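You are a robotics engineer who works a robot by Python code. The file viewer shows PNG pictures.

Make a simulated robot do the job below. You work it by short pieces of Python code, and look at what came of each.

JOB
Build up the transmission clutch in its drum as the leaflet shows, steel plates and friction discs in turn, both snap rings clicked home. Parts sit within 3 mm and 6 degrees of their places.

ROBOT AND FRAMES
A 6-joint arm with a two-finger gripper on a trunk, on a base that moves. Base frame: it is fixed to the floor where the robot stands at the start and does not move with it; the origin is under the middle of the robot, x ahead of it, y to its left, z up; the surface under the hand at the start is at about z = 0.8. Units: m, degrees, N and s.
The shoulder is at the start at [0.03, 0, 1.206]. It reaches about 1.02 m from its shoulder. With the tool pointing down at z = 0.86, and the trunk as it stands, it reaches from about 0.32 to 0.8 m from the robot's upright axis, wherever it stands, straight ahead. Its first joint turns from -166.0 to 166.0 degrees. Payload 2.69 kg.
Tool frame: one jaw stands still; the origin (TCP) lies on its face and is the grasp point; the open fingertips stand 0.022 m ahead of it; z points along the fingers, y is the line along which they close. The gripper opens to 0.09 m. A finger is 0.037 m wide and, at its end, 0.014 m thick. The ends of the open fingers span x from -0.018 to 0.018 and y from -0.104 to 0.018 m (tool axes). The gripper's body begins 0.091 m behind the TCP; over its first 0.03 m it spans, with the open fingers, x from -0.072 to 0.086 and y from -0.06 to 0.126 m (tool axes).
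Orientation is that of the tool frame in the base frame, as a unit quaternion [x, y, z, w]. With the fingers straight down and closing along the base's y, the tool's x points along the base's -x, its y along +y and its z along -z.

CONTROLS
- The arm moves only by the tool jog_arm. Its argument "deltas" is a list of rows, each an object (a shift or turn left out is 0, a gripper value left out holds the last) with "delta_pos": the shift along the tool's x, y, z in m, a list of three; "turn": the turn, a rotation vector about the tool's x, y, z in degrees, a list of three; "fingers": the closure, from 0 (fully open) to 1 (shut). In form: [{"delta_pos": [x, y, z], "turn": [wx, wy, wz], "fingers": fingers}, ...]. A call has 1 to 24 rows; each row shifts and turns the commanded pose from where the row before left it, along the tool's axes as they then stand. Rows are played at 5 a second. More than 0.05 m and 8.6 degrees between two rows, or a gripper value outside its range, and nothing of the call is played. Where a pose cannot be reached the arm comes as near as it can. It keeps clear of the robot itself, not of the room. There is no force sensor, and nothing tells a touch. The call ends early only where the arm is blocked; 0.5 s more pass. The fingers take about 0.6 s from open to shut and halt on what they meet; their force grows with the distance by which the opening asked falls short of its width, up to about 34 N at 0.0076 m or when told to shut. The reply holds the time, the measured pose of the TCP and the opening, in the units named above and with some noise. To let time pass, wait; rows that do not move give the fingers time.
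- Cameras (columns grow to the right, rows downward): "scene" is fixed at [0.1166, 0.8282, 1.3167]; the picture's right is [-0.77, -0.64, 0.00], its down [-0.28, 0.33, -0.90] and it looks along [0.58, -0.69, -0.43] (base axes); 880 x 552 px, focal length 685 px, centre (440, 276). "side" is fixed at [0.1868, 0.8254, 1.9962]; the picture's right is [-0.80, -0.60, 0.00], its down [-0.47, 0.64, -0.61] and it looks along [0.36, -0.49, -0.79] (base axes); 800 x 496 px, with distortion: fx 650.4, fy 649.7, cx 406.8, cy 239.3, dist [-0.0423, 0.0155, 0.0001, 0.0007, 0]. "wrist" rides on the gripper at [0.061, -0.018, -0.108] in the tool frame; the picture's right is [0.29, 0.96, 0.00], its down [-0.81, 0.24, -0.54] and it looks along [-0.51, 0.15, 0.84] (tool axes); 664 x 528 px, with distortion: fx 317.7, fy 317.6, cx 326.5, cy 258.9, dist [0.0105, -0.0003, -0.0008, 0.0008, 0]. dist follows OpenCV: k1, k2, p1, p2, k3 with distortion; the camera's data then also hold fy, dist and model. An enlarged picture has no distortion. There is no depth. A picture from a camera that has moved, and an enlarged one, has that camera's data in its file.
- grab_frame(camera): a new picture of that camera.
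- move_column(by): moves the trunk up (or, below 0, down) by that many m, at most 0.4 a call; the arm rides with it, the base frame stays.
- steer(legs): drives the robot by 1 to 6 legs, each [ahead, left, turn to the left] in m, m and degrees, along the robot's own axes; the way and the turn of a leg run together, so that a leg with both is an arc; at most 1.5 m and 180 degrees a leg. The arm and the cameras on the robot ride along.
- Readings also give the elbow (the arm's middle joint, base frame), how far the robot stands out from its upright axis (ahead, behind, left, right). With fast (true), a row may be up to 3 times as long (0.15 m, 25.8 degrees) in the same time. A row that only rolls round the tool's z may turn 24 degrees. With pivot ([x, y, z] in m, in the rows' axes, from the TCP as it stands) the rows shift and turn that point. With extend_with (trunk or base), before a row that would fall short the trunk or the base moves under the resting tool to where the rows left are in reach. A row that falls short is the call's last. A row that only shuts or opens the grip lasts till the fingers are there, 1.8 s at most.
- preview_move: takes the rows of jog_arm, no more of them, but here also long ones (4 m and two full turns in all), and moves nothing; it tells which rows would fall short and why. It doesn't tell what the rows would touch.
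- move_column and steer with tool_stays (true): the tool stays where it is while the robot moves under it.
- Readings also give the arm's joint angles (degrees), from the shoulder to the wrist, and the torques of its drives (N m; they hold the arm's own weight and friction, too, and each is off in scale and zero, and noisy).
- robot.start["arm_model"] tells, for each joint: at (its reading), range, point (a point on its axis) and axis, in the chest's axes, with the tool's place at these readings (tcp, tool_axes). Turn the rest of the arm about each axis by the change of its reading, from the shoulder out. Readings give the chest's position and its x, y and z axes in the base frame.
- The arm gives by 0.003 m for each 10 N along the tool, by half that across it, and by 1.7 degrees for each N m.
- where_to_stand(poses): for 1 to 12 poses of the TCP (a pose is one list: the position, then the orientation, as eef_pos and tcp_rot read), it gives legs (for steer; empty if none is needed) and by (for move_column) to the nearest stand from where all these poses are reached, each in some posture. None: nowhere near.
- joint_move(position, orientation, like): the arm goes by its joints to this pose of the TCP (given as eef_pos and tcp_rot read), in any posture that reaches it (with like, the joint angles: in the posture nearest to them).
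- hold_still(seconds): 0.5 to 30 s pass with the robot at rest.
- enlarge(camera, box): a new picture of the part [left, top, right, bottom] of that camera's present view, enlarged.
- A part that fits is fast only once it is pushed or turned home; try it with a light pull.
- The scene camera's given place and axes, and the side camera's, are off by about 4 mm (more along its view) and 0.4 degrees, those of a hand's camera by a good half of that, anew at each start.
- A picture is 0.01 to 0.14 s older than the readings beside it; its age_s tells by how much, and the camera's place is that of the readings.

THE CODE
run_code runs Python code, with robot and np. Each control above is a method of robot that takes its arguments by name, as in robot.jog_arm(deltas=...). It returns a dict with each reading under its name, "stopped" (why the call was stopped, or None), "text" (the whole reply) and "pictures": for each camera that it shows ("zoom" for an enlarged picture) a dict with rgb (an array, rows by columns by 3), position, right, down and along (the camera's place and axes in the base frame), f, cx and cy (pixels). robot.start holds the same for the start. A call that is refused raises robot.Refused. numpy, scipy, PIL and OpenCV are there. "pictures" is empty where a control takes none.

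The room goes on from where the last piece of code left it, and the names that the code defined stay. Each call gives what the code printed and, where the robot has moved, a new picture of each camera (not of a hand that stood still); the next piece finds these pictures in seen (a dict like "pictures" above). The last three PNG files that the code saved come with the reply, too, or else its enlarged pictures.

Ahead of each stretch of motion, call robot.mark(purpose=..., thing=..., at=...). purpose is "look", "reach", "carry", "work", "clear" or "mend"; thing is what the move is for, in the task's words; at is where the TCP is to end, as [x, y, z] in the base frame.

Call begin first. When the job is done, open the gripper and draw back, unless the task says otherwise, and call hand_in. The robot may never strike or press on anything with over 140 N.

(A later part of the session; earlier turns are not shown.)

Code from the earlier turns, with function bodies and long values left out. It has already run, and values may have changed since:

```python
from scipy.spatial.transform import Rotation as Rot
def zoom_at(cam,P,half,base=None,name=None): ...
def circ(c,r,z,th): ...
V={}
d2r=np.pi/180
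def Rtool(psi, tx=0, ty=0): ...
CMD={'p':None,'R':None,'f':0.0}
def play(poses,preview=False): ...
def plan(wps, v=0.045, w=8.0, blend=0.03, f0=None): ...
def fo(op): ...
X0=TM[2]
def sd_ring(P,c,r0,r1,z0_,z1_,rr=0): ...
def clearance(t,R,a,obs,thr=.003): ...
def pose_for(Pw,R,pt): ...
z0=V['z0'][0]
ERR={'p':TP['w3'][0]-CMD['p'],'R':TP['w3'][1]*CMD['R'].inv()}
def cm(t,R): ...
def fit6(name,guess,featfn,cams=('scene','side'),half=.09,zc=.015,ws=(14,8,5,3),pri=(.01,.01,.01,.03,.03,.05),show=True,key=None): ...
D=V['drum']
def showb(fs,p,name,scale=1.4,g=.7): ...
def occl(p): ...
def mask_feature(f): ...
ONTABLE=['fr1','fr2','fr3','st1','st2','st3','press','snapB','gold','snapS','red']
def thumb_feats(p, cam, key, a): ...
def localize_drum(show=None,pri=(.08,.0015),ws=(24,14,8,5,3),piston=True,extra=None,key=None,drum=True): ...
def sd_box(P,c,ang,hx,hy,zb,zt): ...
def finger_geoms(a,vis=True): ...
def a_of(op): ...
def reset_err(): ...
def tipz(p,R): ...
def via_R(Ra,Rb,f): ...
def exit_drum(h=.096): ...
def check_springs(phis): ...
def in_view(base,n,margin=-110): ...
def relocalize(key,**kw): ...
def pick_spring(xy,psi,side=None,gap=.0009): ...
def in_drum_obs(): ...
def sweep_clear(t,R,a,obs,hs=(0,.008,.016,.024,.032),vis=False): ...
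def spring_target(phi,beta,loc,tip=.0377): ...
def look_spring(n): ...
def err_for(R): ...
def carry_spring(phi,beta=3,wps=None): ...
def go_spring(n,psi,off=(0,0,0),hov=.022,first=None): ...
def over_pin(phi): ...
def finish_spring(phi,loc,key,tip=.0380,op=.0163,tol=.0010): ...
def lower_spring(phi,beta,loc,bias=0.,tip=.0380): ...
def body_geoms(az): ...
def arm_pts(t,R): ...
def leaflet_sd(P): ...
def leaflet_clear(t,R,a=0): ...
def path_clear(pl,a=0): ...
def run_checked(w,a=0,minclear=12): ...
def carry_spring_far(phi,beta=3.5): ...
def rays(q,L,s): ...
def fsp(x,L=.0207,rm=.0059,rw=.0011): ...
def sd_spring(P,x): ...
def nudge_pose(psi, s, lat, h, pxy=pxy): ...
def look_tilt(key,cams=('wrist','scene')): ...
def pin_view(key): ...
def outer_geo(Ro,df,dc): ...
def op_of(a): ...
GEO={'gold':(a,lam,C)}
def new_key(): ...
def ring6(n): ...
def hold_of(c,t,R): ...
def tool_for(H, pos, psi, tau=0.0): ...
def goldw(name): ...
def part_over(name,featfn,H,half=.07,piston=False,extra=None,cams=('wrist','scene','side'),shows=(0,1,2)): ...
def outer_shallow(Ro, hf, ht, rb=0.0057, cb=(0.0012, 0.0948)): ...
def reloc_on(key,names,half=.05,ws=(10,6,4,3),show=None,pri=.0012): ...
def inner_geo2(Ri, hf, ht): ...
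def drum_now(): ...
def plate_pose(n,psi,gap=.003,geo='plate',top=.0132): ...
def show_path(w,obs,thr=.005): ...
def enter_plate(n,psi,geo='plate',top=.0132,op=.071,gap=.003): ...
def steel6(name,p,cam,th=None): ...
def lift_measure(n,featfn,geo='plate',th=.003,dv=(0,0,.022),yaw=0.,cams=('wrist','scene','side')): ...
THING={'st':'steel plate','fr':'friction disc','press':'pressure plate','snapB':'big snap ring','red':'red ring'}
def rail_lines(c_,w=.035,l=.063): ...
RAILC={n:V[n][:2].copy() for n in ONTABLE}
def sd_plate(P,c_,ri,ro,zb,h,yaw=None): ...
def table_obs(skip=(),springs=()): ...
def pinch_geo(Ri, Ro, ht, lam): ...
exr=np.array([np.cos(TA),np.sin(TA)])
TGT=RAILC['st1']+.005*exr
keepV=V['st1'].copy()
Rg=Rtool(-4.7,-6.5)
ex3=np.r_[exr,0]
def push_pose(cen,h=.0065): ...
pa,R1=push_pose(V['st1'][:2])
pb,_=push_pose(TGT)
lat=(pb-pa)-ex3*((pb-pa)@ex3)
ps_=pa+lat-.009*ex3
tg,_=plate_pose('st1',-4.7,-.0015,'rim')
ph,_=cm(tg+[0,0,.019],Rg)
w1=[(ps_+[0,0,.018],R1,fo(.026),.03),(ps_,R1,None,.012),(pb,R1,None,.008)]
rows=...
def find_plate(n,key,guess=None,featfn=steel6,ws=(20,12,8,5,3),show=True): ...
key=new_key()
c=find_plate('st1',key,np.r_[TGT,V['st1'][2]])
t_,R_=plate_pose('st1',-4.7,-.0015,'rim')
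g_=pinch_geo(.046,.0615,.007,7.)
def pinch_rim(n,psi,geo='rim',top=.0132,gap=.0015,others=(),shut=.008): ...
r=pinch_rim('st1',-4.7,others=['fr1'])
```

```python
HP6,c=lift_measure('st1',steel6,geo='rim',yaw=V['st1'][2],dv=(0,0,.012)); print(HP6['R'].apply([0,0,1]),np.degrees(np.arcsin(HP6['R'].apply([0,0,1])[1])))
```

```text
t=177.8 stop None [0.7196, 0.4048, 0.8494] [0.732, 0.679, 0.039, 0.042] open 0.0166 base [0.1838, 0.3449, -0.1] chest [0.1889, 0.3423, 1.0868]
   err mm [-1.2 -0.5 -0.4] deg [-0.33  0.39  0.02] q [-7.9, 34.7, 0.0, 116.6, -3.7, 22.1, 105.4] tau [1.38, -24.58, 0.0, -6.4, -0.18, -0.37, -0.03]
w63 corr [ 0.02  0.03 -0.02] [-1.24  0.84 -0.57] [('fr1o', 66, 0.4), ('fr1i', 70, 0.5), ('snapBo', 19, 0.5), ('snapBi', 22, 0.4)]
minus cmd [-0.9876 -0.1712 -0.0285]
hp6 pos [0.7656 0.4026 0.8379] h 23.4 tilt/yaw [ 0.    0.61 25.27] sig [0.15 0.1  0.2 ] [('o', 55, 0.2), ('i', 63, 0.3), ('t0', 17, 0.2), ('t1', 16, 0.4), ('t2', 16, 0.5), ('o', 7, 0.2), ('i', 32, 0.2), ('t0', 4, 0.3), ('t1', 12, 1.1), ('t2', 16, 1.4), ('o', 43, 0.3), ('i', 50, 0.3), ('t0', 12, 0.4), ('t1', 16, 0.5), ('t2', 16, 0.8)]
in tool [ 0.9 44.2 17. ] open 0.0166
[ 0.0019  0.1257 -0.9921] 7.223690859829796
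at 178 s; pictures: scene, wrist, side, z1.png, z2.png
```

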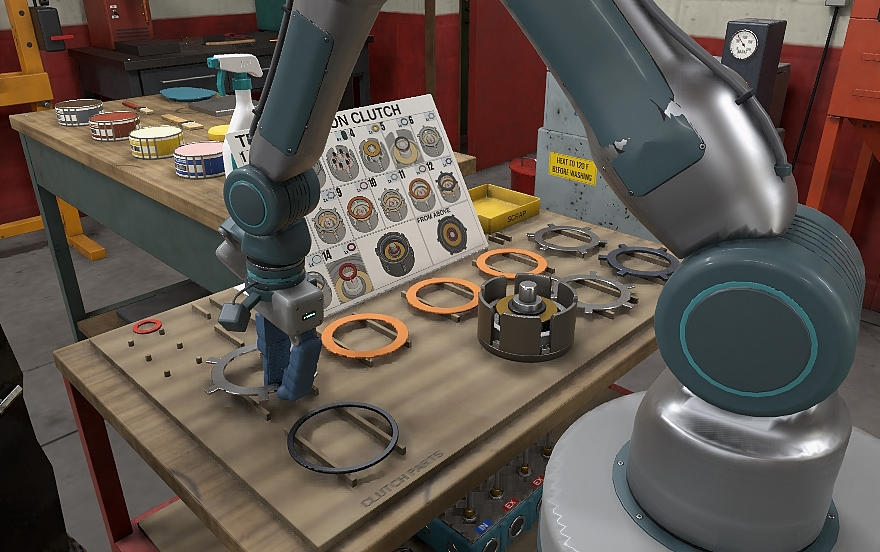

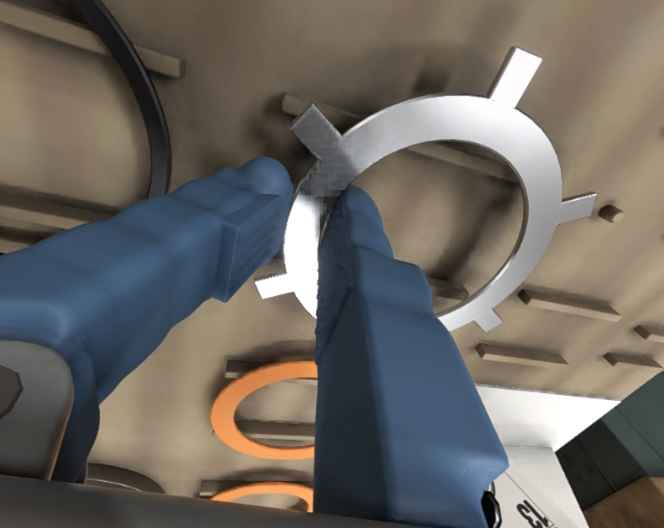

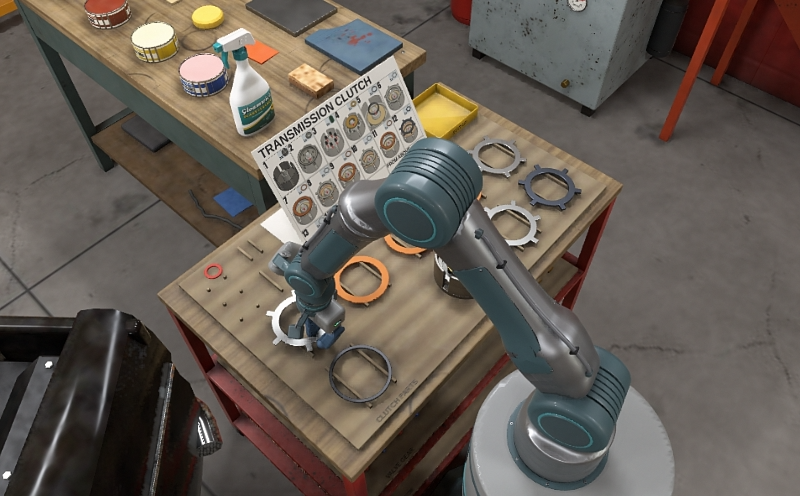

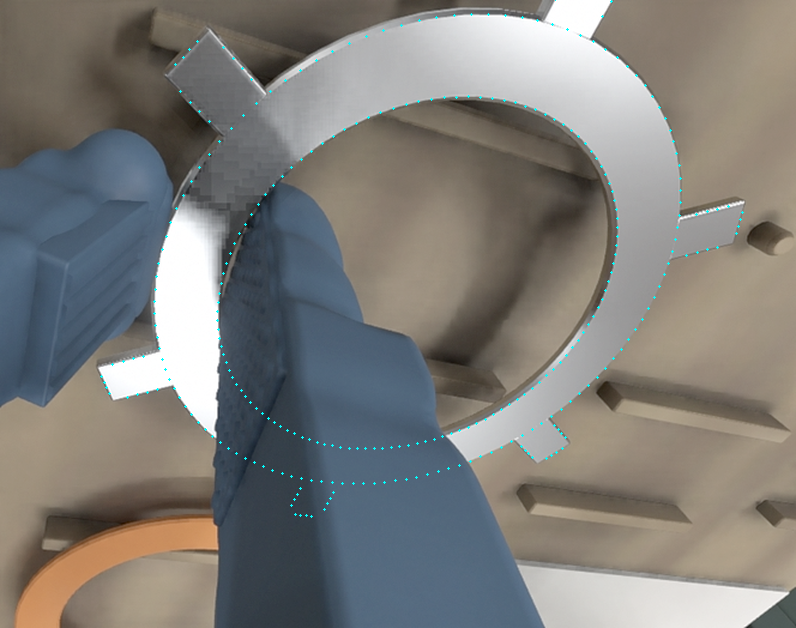

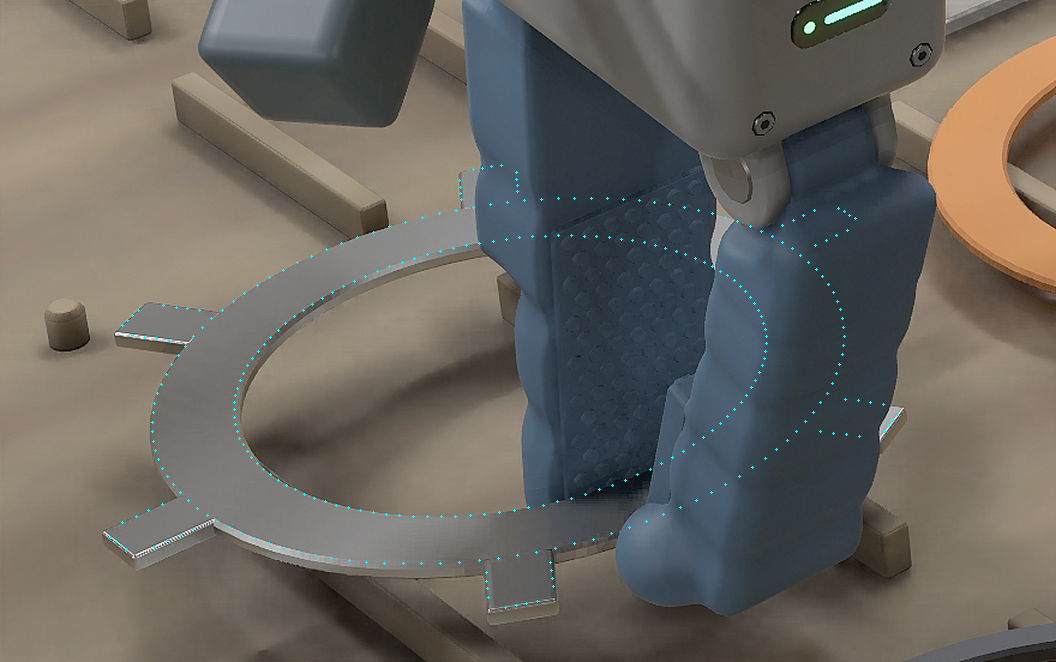

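```python
def part_pts(ri,ro,h,tabs=False):
    th=np.linspace(0,2*np.pi,180,endpoint=False); P=[circ((0,0),r_,z_,th) for r_ in(ri,ro) for z_ in(0,h)]
    if tabs:
        for k in range(6):
            a_=k*np.pi/3; L=np.array([(r_,w_,z_) for r_ in np.linspace(.061,.076,16) for w_ in(-.0056,.0056) for z_ in(0,h)]); P.append(Rot.from_rotvec([0,0,a_]).apply(L))
    return np.vstack(P)
STACK=[.0371]
def seat_obs():
    o=drum_now(); o['stack']=lambda P:sd_ring(P,D,.046 if len(STACK)>1 else .0525,.0615,z0+.012,z0+STACK[-1]); return o
def part_clear(t,R,H,pts,obs,thr=.004):
    W=t+R.apply(H['p']+H['R'].apply(pts)); o={k:round(float(f(W).min())*1000,1) for k,f in obs.items()}; return {k:v for k,v in o.items() if v<thr*1000}
def yaw_of(Rp):
    x=Rp.apply([1,0,0]); n=Rp.apply([0,0,1]); rv=np.cross([0,0,1],n); rv=rv/max(np.linalg.norm(rv),1e-12)*np.arcsin(np.linalg.norm(rv)); return (Rot.from_rotvec(rv).inv()*Rp).as_rotvec()[2]
def rim_target(H,psi,tau,a,tabs,shift=0.,gap=.0008):
    for _ in range(3):
        t_,R_=tool_for(H,np.r_[D[:2],z0+.07],psi,tau)
        if tabs: psi-=((yaw_of(R_*H['R'])-D[2]+np.pi/6)%(np.pi/3)-np.pi/6)/d2r
    t_=t_+shift*np.array([np.cos(psi*d2r),np.sin(psi*d2r),0]); wall=lambda P:sd_ring(P,D,.064,.069,z0,z0+.07)
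    def g(dz): return min(wall(t_+[0,0,dz]+R_.apply(P)).min()-r_ for k,(P,r_) in finger_geoms(a).items() if k[0]=='t')-gap
    dz=.03
    while g(dz)>0 and dz>-.04: dz-=.0001
    return t_+[0,0,dz],R_,psi
PST=part_pts(.046,.0615,.003,True)
for tau in(0,8,10,12,14):
    tf,Rf,ps=rim_target(HP6,-4.7,tau,a_of(.0166),True); cen=tf+Rf.apply(HP6['p']); W=tf+Rf.apply(HP6['p']+HP6['R'].apply(PST))
    print(tau,'psi %.1f centre h %.1f lowest %.1f'%(ps,(cen[2]-z0)*1000,(W[:,2].min()-z0)*1000),part_clear(tf,Rf,HP6,PST,seat_obs()),clearance(tf,Rf,a_of(.0166),seat_obs(),.004),clearance(tf,Rf,a_of(.026),seat_obs(),.004))
```

```text
0 psi -4.3 centre h 75.3 lowest 75.3 {} {'ttip-wall': 1.8, 'tcap-wall': 0.7} {'ttip-wall': 2.3}
8 psi -4.3 centre h 65.6 lowest 56.0 {'wall': 1.0} {'ttip-wall': 1.3, 'tcap-wall': 0.7} {'ttip-wall': 2.3}
10 psi -4.3 centre h 63.3 lowest 51.3 {'wall': 1.0} {'ttip-wall': 1.3, 'tcap-wall': 0.8} {'ttip-wall': 2.3, 'tcap-wall': 4.0}
12 psi -4.3 centre h 60.9 lowest 46.6 {'wall': 0.8, 'gold': 3.7} {'ttip-wall': 1.2, 'tcap-wall': 0.8} {'ttip-wall': 2.1, 'tcap-wall': 3.8}
14 psi -4.3 centre h 58.5 lowest 41.8 {'wall': 0.5, 'gold': 1.8} {'ttip-wall': 1.0, 'tcap-wall': 0.8} {'ttip-wall': 1.9, 'tcap-wall': 3.6}
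at 178 s; pictures: none, as the robot has not moved
```

```python
def check_carry(w,H,pts,obs,a,thr=.004):
    pl=plan(w); prev=(CMD['p'],CMD['R'])
    for p_,R_,_ in pl:
        for pp,RR in(((p_+prev[0])/2,via_R(prev[1],R_,.5)),(p_,R_)):
            c1=part_clear(pp+ERR['p'],RR,H,pts,obs,thr); c2=clearance(pp+ERR['p'],RR,a,obs,thr)
            if c1 or c2: print('   h %.1f'%(((pp+RR.apply(H['p']))[2]-z0)*1000),c1,c2)
        prev=(p_,R_)
    lf=min(leaflet_sd(p_+R_.apply(H['p']+H['R'].apply(pts))).min() for p_,R_,_ in pl); print('part-leaflet %.0f'%(lf*1000),[(round(np.hypot(*(p_+ERR['p']+R_.apply(H['p']))[:2]-D[:2])*1000),round(((p_+R_.apply(H['p']))[2]-z0)*1000)) for p_,R_,_ in pl])
ERR['p']=np.array([-.001,.0012,.0005]); ERR['R']=Rot.from_rotvec(np.array([-.1,.15,0])*d2r)
tf,Rf,ps=rim_target(HP6,-4.7,11,a_of(.0166),True); th,Rh=cm(tf+[0,0,.0235],Rf); p0=CMD['p'].copy(); Ra=CMD['R']
robot.mark(purpose='carry',thing='steel plate',at=[float(v) for v in tf])
dv=(th-p0)*[1,1,0]; dv/=np.linalg.norm(dv)
w=[(p0+.012*dv+[0,0,.025],Ra,None,.025),(p0+.12*dv+[0,0,.082],Ra,None,.04),(th-.02*dv+[0,0,.017],via_R(Ra,Rh,.4),None,.04),(th+[0,0,.008],Rh,None,.016),(th,Rh,None,.012)]
check_carry(w,HP6,PST,{**seat_obs(),**table_obs()},a_of(.0166)); print(path_clear(plan(w),-13)); play(plan(w),True)
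```

```text
part-leaflet 76 [(364, 35), (343, 56), (309, 74), (274, 93), (237, 105), (197, 106), (158, 106), (118, 106), (78, 107), (39, 107), (13, 101), (1, 91), (0, 85)]
((96, 'gray'), 0.475)
13 rows: every row is in reach
at 178 s; pictures: scene, wrist, side
```

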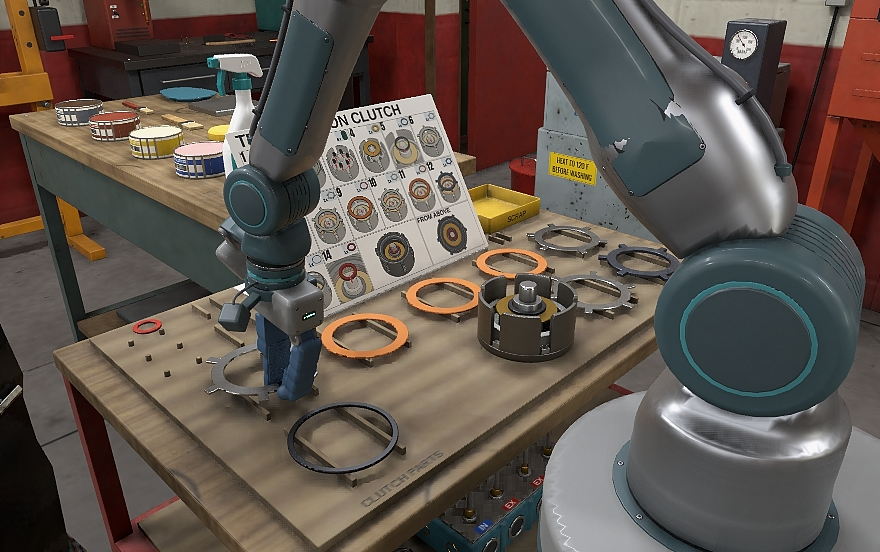

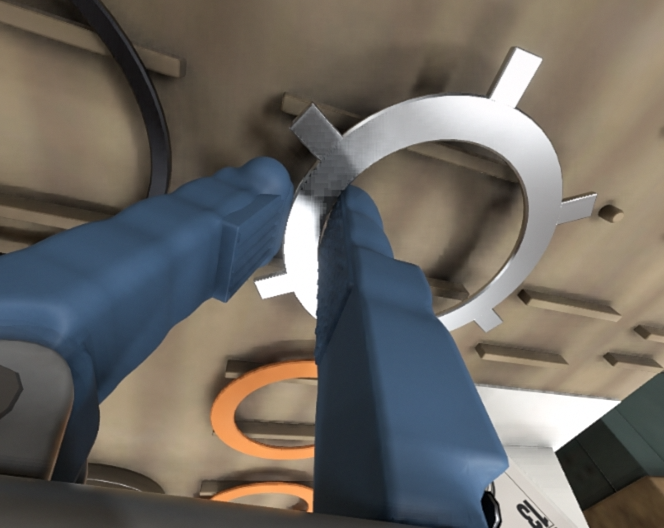

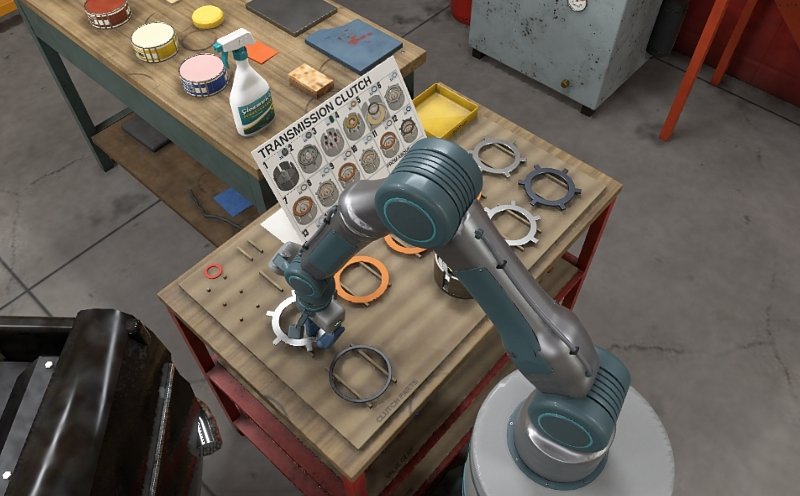

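```python
r=play(plan(w))
key,t,R,c,g=part_over('hp6',steel6,HP6,half=.095); print('yaw vs slots',(c[5]-D[2])/d2r,(g[5]-D[2])/d2r)
```

```text
t=181.2 stop None [0.5262, 0.0915, 0.9168] [0.735, 0.677, -0.02, -0.025] open 0.0166 base [0.1838, 0.3448, -0.1] chest [0.1895, 0.3408, 1.0853]
   err mm [-2.7 -0.3 -2.7] deg [ 0.04  0.02 -0.37] q [37.7, 20.1, 0.0, 127.8, -3.2, 35.2, 59.5] tau [1.46, -18.81, -0.1, -6.37, -0.2, -0.07, -0.06]
w64 corr [ 0.01  0.   -0.  ] [-0.96  0.61  0.01] [('fr2o', 51, 0.2), ('fr2i', 72, 0.5), ('rimo', 39, 0.7), ('rimi', 40, 0.1), ('hub', 21, 2.4)]
   tool [0.5272 0.0922 0.918 ] minus cmd mm [-1.7  0.4 -1.5] deg [-0.05  0.05 -0.39]
hp6 pos [0.57   0.0897 0.8984] h 83.9 tilt/yaw [ 0.83 11.14 24.77] sig [0.16 0.12 0.24] [('o', 42, 0.9), ('i', 63, 0.2), ('t0', 15, 0.7), ('t1', 8, 1.3), ('t2', 16, 0.4), ('o', 26, 1.5), ('i', 23, 0.5), ('t0', 8, 0.4), ('t1', 5, 0.6), ('t2', 5, 1.5), ('o', 75, 1.1), ('i', 57, 0.7), ('t0', 16, 0.8), ('t1', 16, 0.6), ('t2', 15, 0.8)]
   in tool [ 1.  44.  16.7] off drum [-0.81 -0.96] | by hold [-0.68 -1.06] h 83.6
yaw vs slots -0.5268215196224072 -0.3883087499417763
at 181 s; pictures: scene, wrist, side, z1.png, z2.png, z3.png
```

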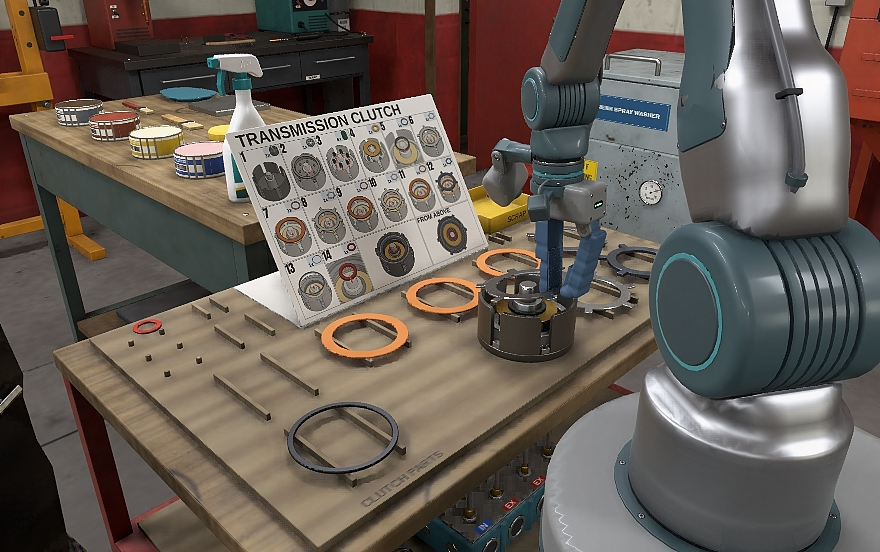

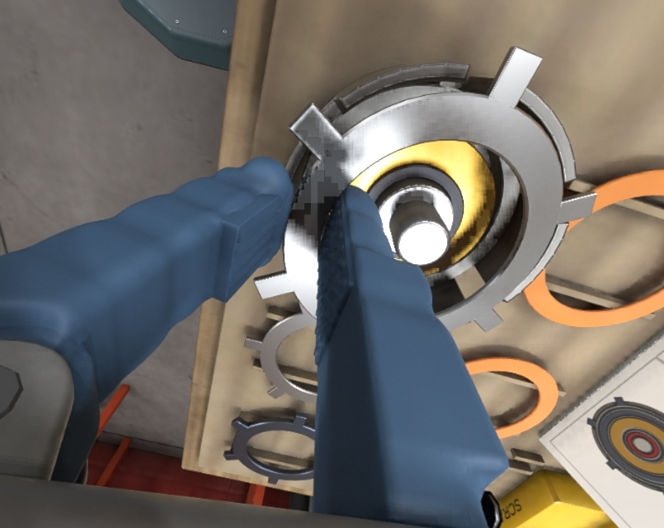

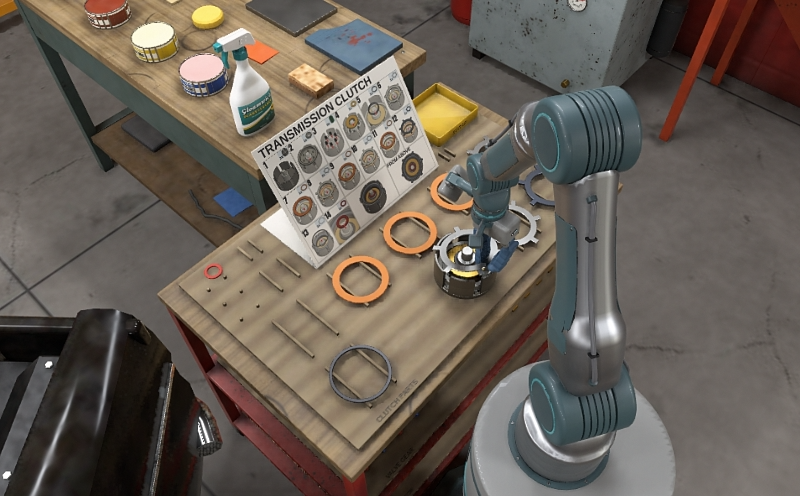

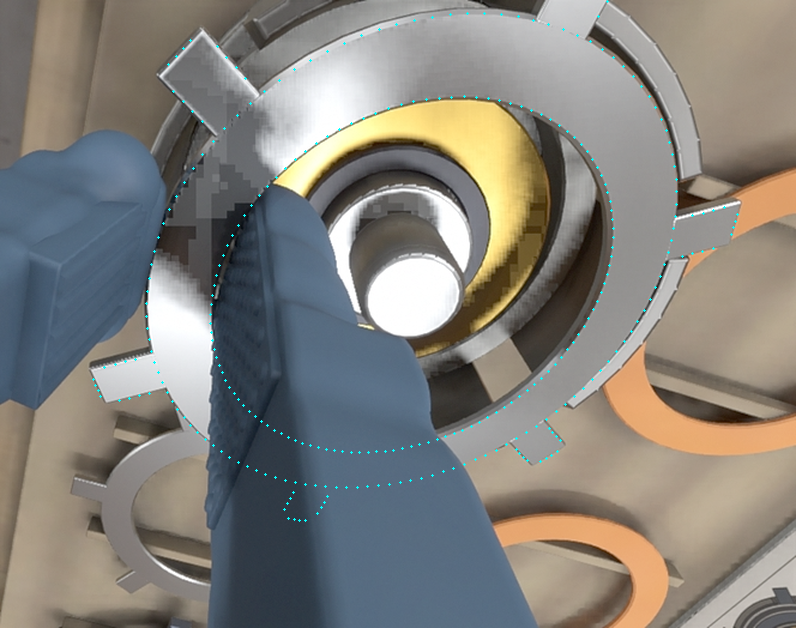

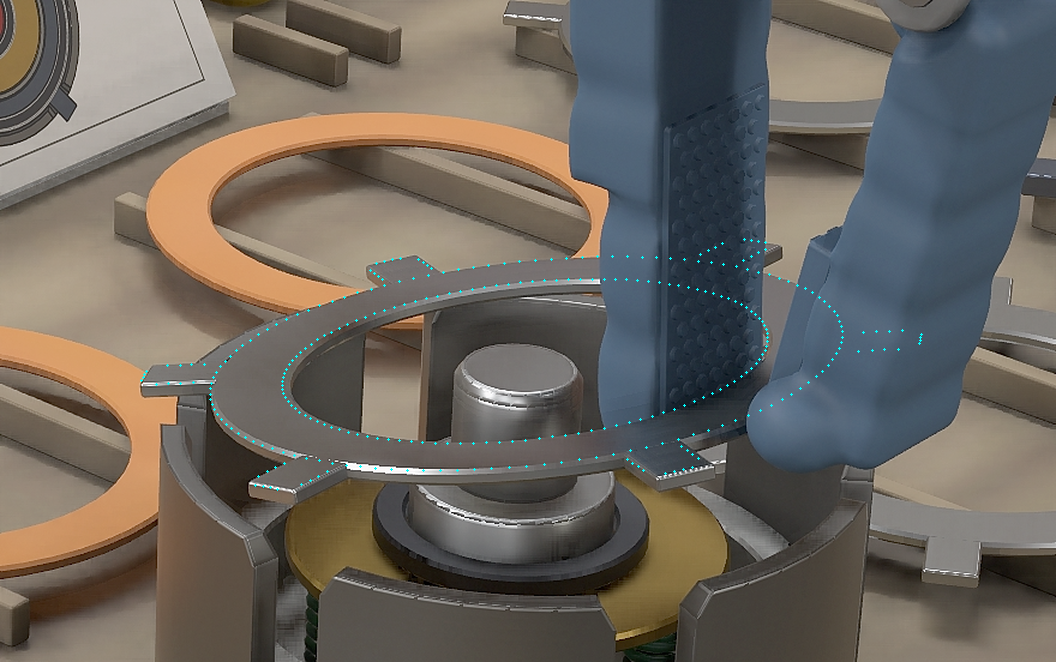

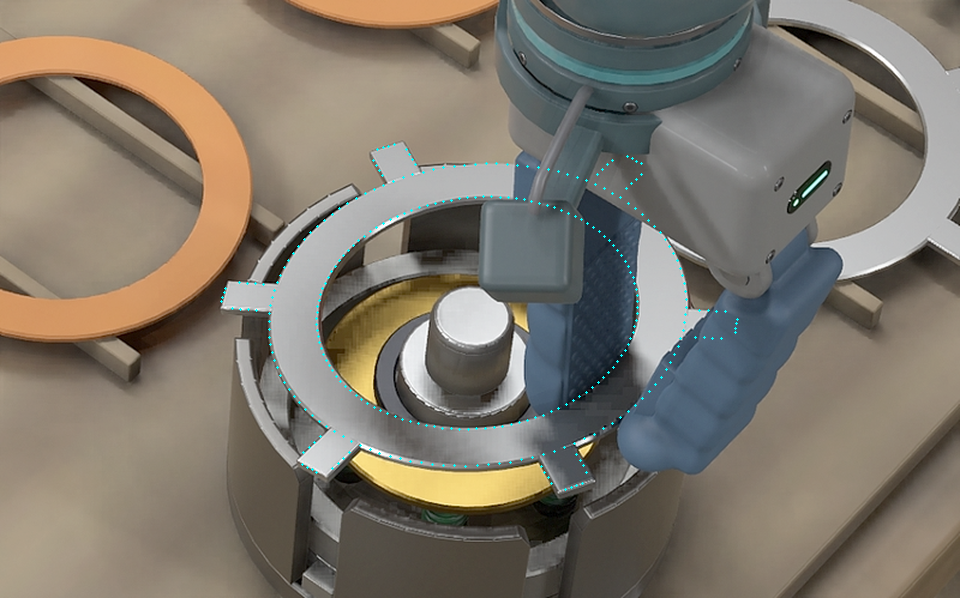

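```python
def lower_rim(H,psi,tau,op,tabs,featfn,shift=0.,dz=.0004,shows=(0,2)):
    tf,Rf,ps=rim_target(H,psi,tau,a_of(op),tabs,shift); p1,R1=cm(tf+[0,0,dz],Rf); Hh=CMD['p'][2]-p1[2]; print('corr',((p1-CMD['p'])*1000).round(1))
    r=play([(p1+[0,0,Hh*f],R1,None) for f in(.93,.72,.46,.22,.05,0)])
    key,t,R,c,g=part_over('hp6',featfn,H,half=.095,shows=shows); print('yaw vs slots',(((c[5]-D[2]+np.pi/6)%(np.pi/3))-np.pi/6)/d2r,'fingers',clearance(t,R,a_of(op),seat_obs(),.004)); return key,t,R,c
key,t,R,c=lower_rim(HP6,-4.7,11,.0166,True,steel6); print(part_clear(t,R,hold_of(c,t,R),PST,seat_obs()))
```

```text
corr [  0.7   0.8 -21.1]
t=183.2 stop None [0.5272, 0.0936, 0.8984] [0.732, 0.68, -0.023, -0.023] open 0.0166 base [0.1838, 0.3449, -0.1] chest [0.1895, 0.3407, 1.0853]
   err mm [-2.4  1.  -0. ] deg [-0.29  0.02 -0.26] q [37.2, 22.6, 0.0, 128.4, -3.9, 32.0, 60.2] tau [1.52, -19.88, 0.11, -6.18, -0.14, -0.02, -0.1]
w65 corr [ 0.02 -0.01 -0.03] [-0.64  0.96 -0.43] [('fr2o', 45, 0.3), ('fr2i', 61, 0.4), ('rimo', 45, 0.7), ('rimi', 44, 0.2), ('hub', 13, 2.5)]
   tool [0.5282 0.0943 0.8984] minus cmd mm [-1.3  1.7 -0.1] deg [-0.26  0.05 -0.25]
hp6 pos [0.5712 0.092  0.8783] h 63.8 tilt/yaw [ 0.65 10.94 25.38] sig [0.11 0.1  0.15] [('o', 57, 0.2), ('i', 60, 0.2), ('t0', 17, 0.2), ('t1', 11, 0.2), ('t2', 12, 0.2), ('o', 36, 0.5), ('i', 33, 0.1), ('t0', 11, 0.1), ('t1', 10, 2.6), ('t2', 7, 2.5), ('o', 67, 0.3), ('i', 54, 0.0), ('t0', 16, 0.0), ('t1', 17, 0.5), ('t2', 12, 0.3)]
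   in tool [ 1.  44.3 17.2] off drum [0.42 1.32] | by hold [0.36 1.31] h 64.0
yaw vs slots 0.08124188432571491 fingers {'ttip-wall': 3.1, 'tcap-wall': 2.7}
{'wall': -0.2}
at 183 s; pictures: scene, wrist, side, z1.png, z3.png
```

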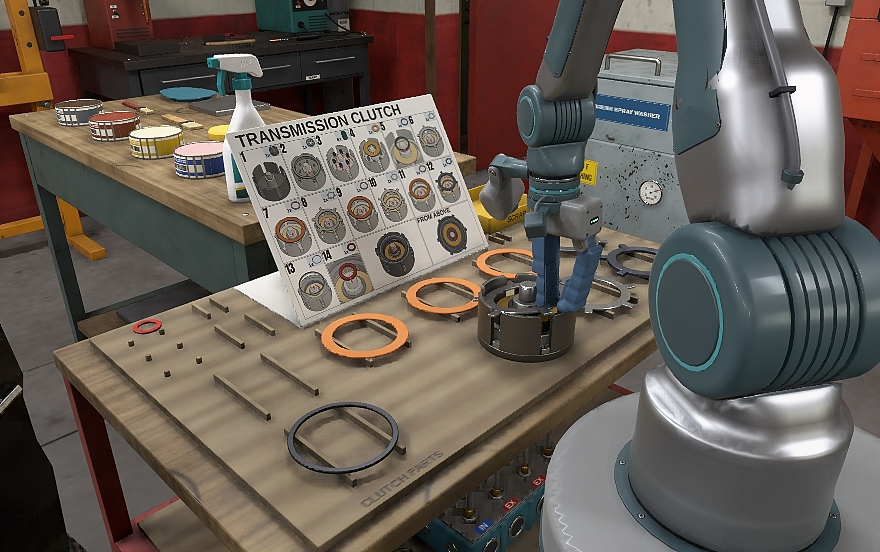

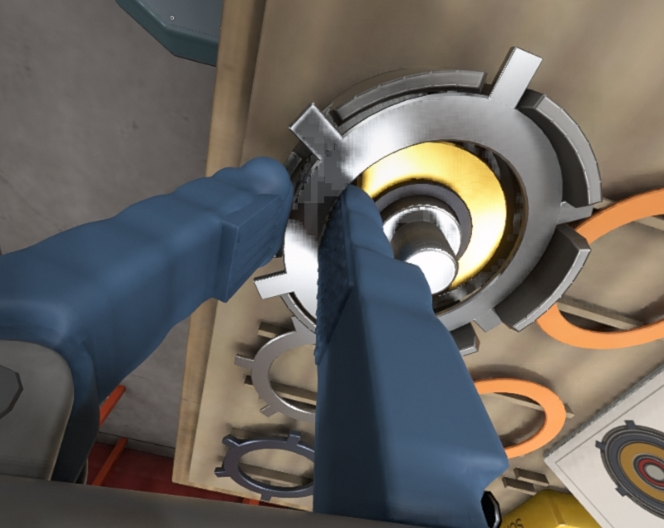

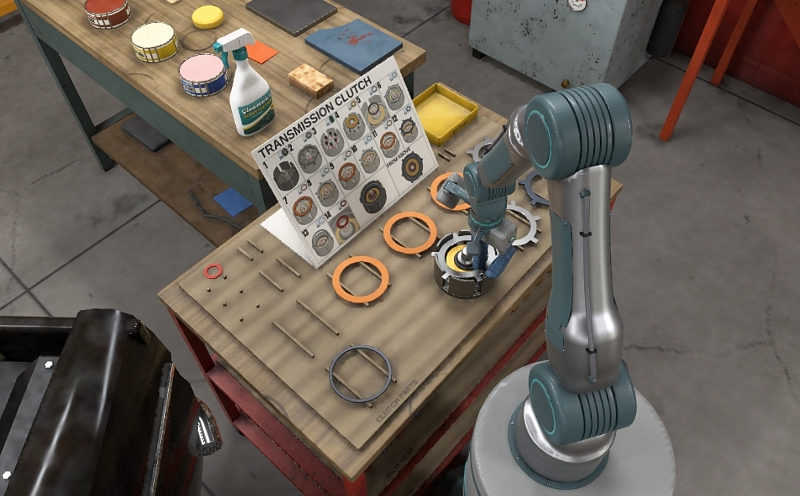

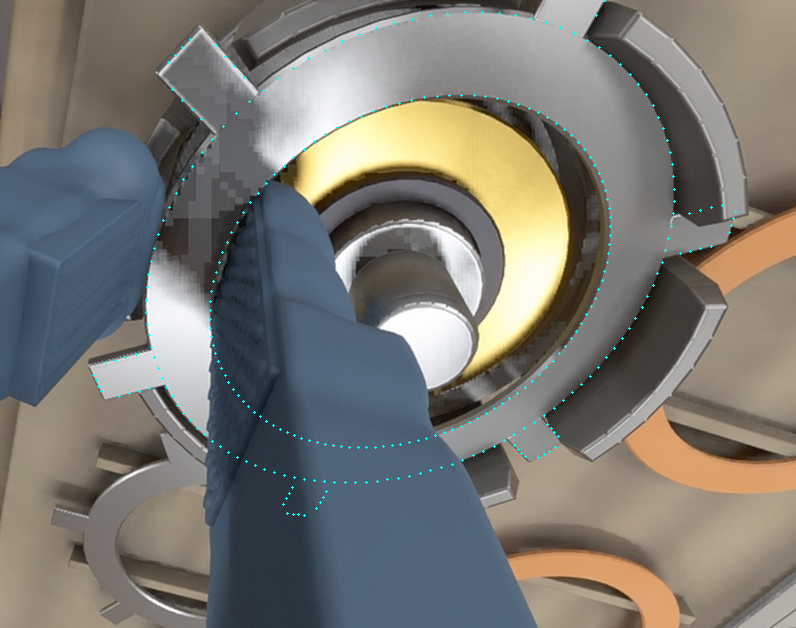

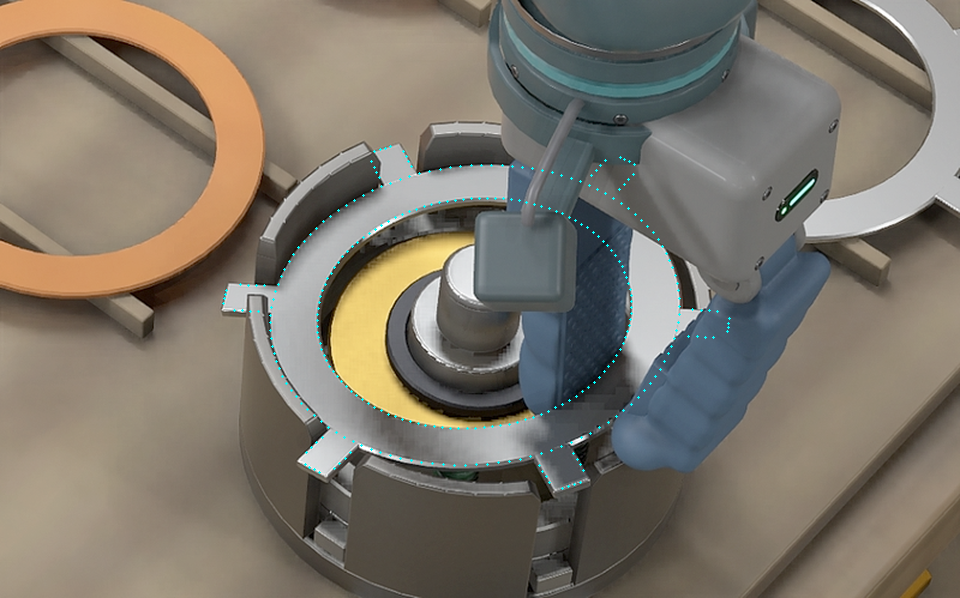

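```python
def release_rim(c,featfn,seat,dzc,op=.026,yaw=None,thing='steel plate',shift=np.zeros(2)):
    e=D[:2]+shift-c[:2]; p1=CMD['p']+np.r_[e*.85,-dzc]
    rows=[(p1,CMD['R'],None)]*2 if np.linalg.norm(np.r_[e,dzc])>.0009 else []
    if rows: play(rows)
    robot.mark(purpose='clear',thing=thing,at=[float(v) for v in CMD['p']+[0,0,.03]])
    r=play([(CMD['p'],CMD['R'],fo(op))]); key,t,R=localize_drum(piston=False)
    c,fs,pics=fit6('hp6',np.r_[D[:2],z0+seat,0,0,D[2] if yaw is None else yaw],featfn,cams=('wrist','scene','side'),half=.095,zc=0,key=key,ws=(10,6,4,3),show=False,pri=(.002,.002,.003,.03,.03,.03))
    print('off',(c[:2]-D[:2])*1000)
    for i,p in enumerate(pics): showb(fs,p,'z%d.png'%(i+1),1.2)
    return c
c=release_rim(c,steel6,.0371,.0018)
```

```text
t=183.8 stop None [0.5274, 0.0927, 0.8972] [0.732, 0.68, -0.022, -0.024] open 0.0166 base [0.1838, 0.3449, -0.1] chest [0.1896, 0.3408, 1.0853]
   err mm [-1.8  1.3  0.6] deg [-0.13  0.01 -0.27] q [37.4, 22.7, 0.0, 128.4, -3.9, 31.9, 60.0] tau [2.13, -19.4, -0.03, -5.63, -0.18, -0.1, -0.15]
t=184.6 stop None [0.5276, 0.0923, 0.8969] [0.732, 0.68, -0.023, -0.024] open 0.0265 base [0.1838, 0.3449, -0.1] chest [0.1895, 0.3408, 1.0854]
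   err mm [-1.6  0.9  0.3] deg [-0.21  0.1  -0.26] q [37.4, 22.8, 0.0, 128.3, -3.9, 32.0, 59.9] tau [1.77, -19.23, -0.17, -5.18, -0.06, -0.04, -0.14]
w66 corr [-0.01  0.02  0.01] [-1.22 -0.47 -0.55] [('fr2o', 45, 0.2), ('fr2i', 60, 0.5), ('rimo', 51, 0.3), ('rimi', 55, 0.3), ('hub', 9, 2.2)]
   tool [0.5279 0.0927 0.897 ] minus cmd mm [-1.3  1.2  0.3] deg [-0.17 -0.02 -0.21]
hp6 pos [0.5702 0.091  0.8517] h 37.2 tilt/yaw [-0.02  0.03 24.79] sig [0.1  0.09 0.17] [('o', 57, 0.2), ('i', 63, 0.0), ('t0', 12, 0.2), ('t1', 9, 0.0), ('t2', 10, 0.3), ('o', 12, 0.1), ('i', 21, 0.2), ('t0', 9, 0.9), ('t1', 13, 1.3), ('t2', 12, 0.4), ('o', 31, 0.2), ('i', 63, 0.3), ('t0', 14, 0.4), ('t1', 16, 0.4), ('t2', 13, 0.2)]
off [-0.5598  0.2852]
at 185 s; pictures: scene, wrist, side, z1.png, z2.png, z3.png
```

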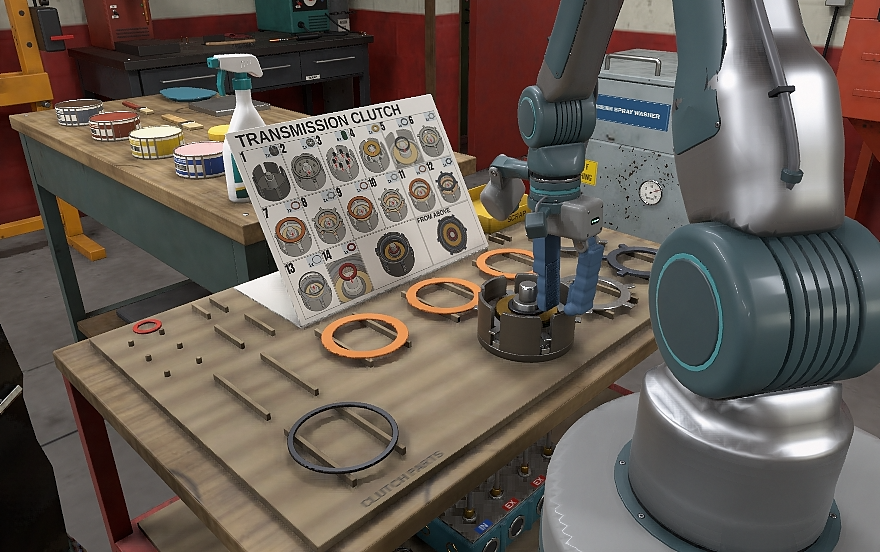

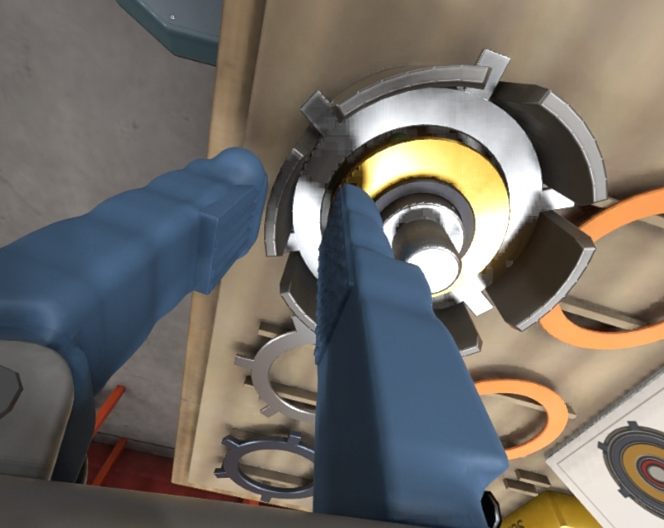

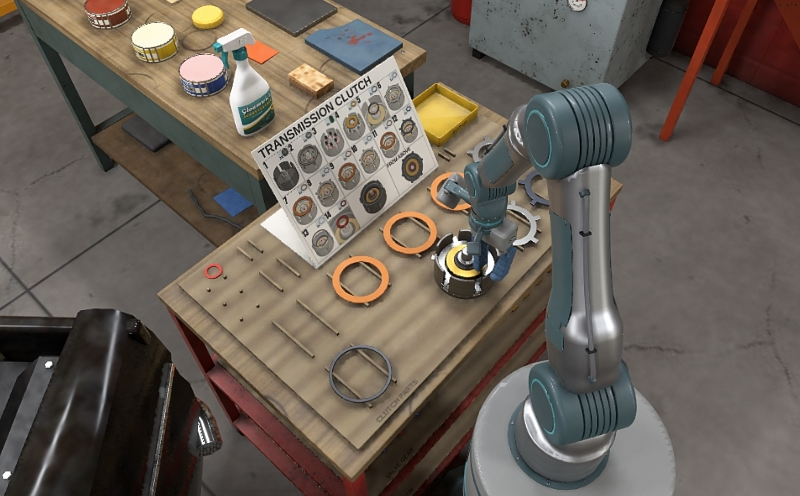

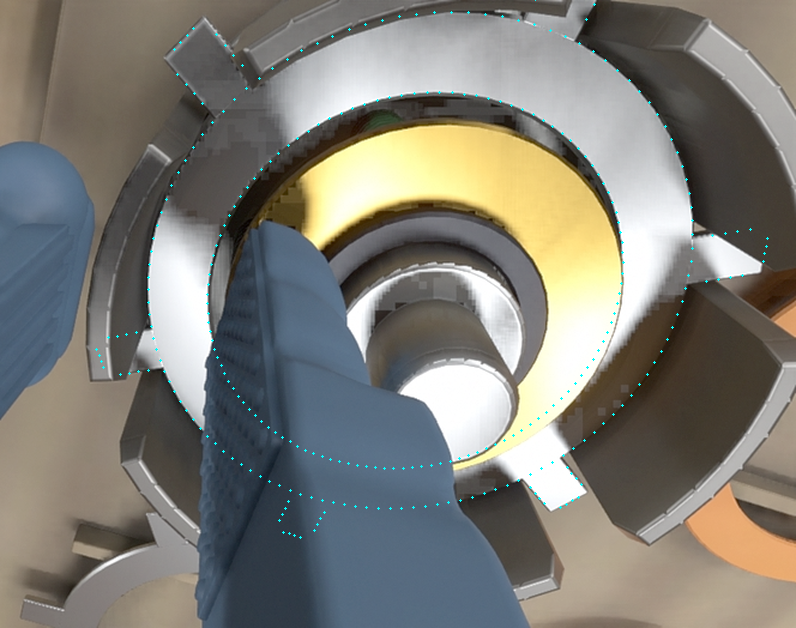

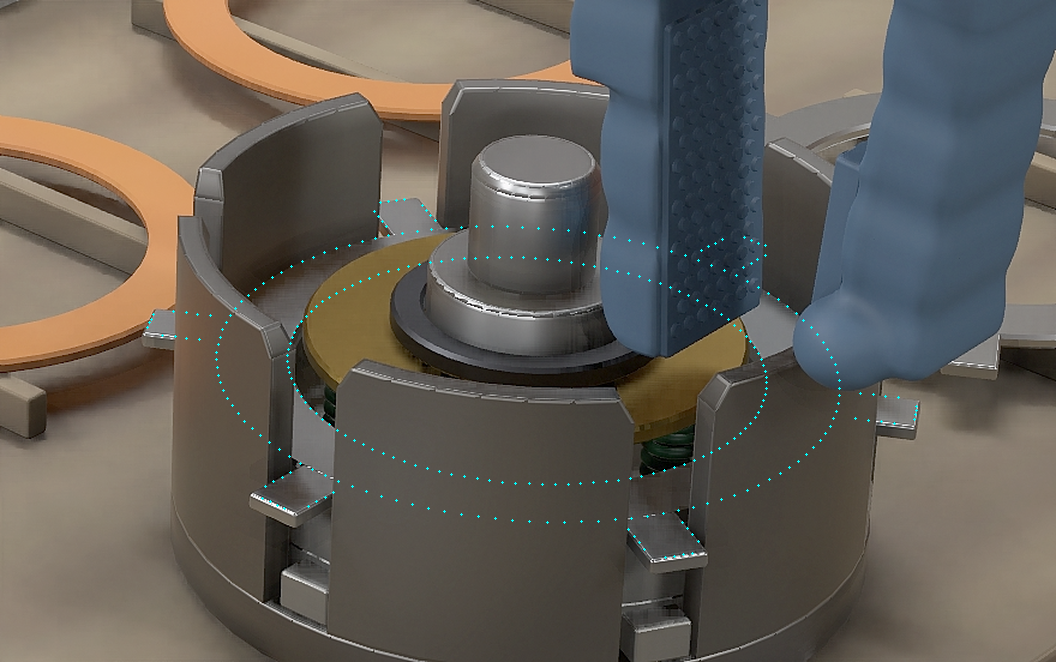

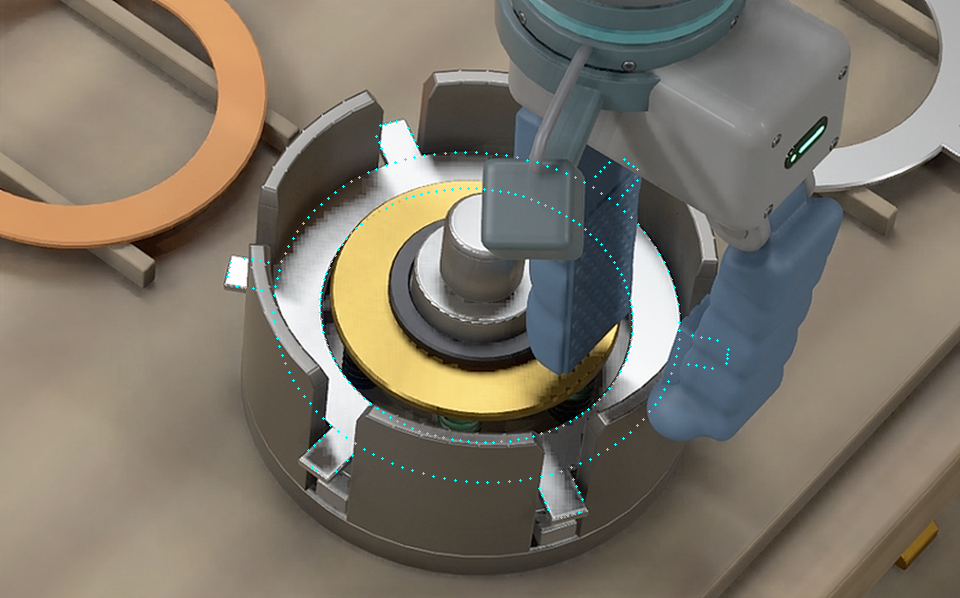

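```python
STACK.append(.0402); PARTS={'st1':c.copy()}
def go_rim(n,psi,err,geo='rim',top=.0132,op=.026,exit_h=.094,others=(),gap=.002,via=None):
    Ra=CMD['R']; p0=CMD['p'].copy(); tg,Rg=plate_pose(n,psi,-gap,geo,top); ERR['p']=np.array(err); ERR['R']=Rot.from_rotvec(np.array([-.3,.1,-.15])*d2r); ph,Rh=cm(tg+[0,0,.019],Rg)
    robot.mark(purpose='reach',thing=THING[n[:2] if n[:2] in THING else n],at=[float(v) for v in tg])
    dv=(ph-p0)*[1,1,0]; L=np.linalg.norm(dv); dv/=L; up=exit_h-tipz(p0,Ra); f1=via if via is not None else .6
    w=[(p0+[0,0,up],Ra,None,.028),(p0+dv*L*f1+[0,0,up-.004],via_R(Ra,Rh,.8),fo(op) if abs(fo(op)-CMD['f'])>.01 else None),(ph+[0,0,.014],Rh,None,.04),(ph,Rh,None,.015)]
    show_path(w,{**seat_obs(),**table_obs()},.005); r=run_checked(w,-7)
    if r is None: return None
    key=new_key(); t,R=reloc_on(key,[n]+list(others),half=.1,ws=(20,12,8,5,3)); print('part vs hover pose',((R.inv().apply(np.r_[V[n][:2],z0+top+.019]-t)-GEO[geo][2])*1000).round(1)); return key
g_=pinch_geo(.0457,.0615,.007,7.); GEO['rimf']=g_[:3]
key=go_rim('fr1',-4.7,[-.001,0,0],'rimf',others=['fr2'])
if key:
    ERR['p'][2]=.5*ERR['p'][2]-.0003
    r=pinch_rim('fr1',-4.7,'rimf',others=['fr2'],gap=.002)
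    if r is not None and .0145<r['opening']<.02: HP6,c=lift_measure('fr1',ring6('fr1'),geo='rimf',dv=(-.002,-.002,.014))
```

```text
[75, 93, 93, 92, 86, 67, 47, 29, 22]
leaflet ((87, 'gray'), 0.459)
9 rows: every row is in reach
t=186.8 stop None [0.6935, 0.2471, 0.8534] [0.734, 0.676, 0.042, 0.043] open 0.0265 base [0.1838, 0.3449, -0.1] chest [0.1891, 0.3427, 1.0857]
   err mm [-3.6 -1.4 -2.1] deg [-0.09  0.19 -0.15] q [11.5, 32.3, 0.0, 120.6, 2.6, 20.2, 80.6] tau [1.94, -23.22, -0.07, -4.82, -0.06, -0.34, -0.15]
w67 corr [-1.44  0.5  -0.16] [('fr1o', 96, 0.2), ('fr1i', 86, 0.7), ('fr2o', 56, 0.4), ('fr2i', 57, 0.2)]
minus cmd [-3.151  -0.7559 -0.7748]
part vs hover pose [ 0.9  0.2 -0.6]
corr [  2.2   0.8 -18.3]
t=188.0 stop None [0.6992, 0.2497, 0.8351] [0.734, 0.676, 0.042, 0.043] open 0.0265 base [0.1838, 0.3449, -0.1] chest [0.1892, 0.3428, 1.0856]
   err mm [-0.1  0.4 -2.1] deg [ 0.02  0.33 -0.09] q [11.2, 34.8, 0.0, 120.0, 2.9, 18.2, 80.6] tau [1.54, -23.14, -0.18, -4.93, -0.22, -0.34, -0.03]
w68 corr [-0.6   0.43 -0.26] [('fr1o', 96, 0.3), ('fr1i', 88, 0.7), ('fr2o', 58, 0.5), ('fr2i', 58, 0.5)]
minus cmd [-1.2098  0.4021 -0.5128]
part vs grip pose mm [-1.3 -3.8 -0.1]
t=188.7 stop None [0.6954, 0.249, 0.8363] [0.735, 0.676, 0.042, 0.047] open 0.0161 base [0.1838, 0.3448, -0.1] chest [0.1891, 0.3427, 1.0857]
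   err mm [-0.4 -0.5 -1. ] deg [-0.32  0.02 -0.18] q [11.2, 34.5, 0.0, 120.8, 2.5, 17.4, 81.2] tau [1.63, -22.9, 0.01, -4.86, -0.03, -0.27, -0.19]
t=189.8 stop None [0.693, 0.2481, 0.8494] [0.734, 0.676, 0.041, 0.046] open 0.0161 base [0.1838, 0.3449, -0.1] chest [0.1892, 0.3427, 1.0856]
   err mm [-0.8  0.6 -1.9] deg [-0.31  0.18 -0.11] q [11.4, 32.6, 0.0, 121.0, 2.4, 19.3, 81.0] tau [1.62, -23.39, 0.0, -5.18, -0.14, -0.19, -0.1]
w69 corr [0. 0. 0.] [0. 0. 0.] []
minus cmd [-0.125   0.4238 -1.007 ]
hp6 pos [0.7391 0.2444 0.838 ] h 23.5 tilt/yaw [ 0.14  0.27 -0.01] sig [0.18 0.13 0.17] [('fr1o', 84, 1.0), ('fr1i', 59, 1.0), ('fr1o', 75, 0.7), ('fr1i', 94, 0.4), ('fr1o', 90, 1.0), ('fr1i', 93, 0.5)]
in tool [ 0.1 43.7 17.7] open 0.0161
at 190 s; pictures: scene, wrist, side, z1.png, z2.png
```

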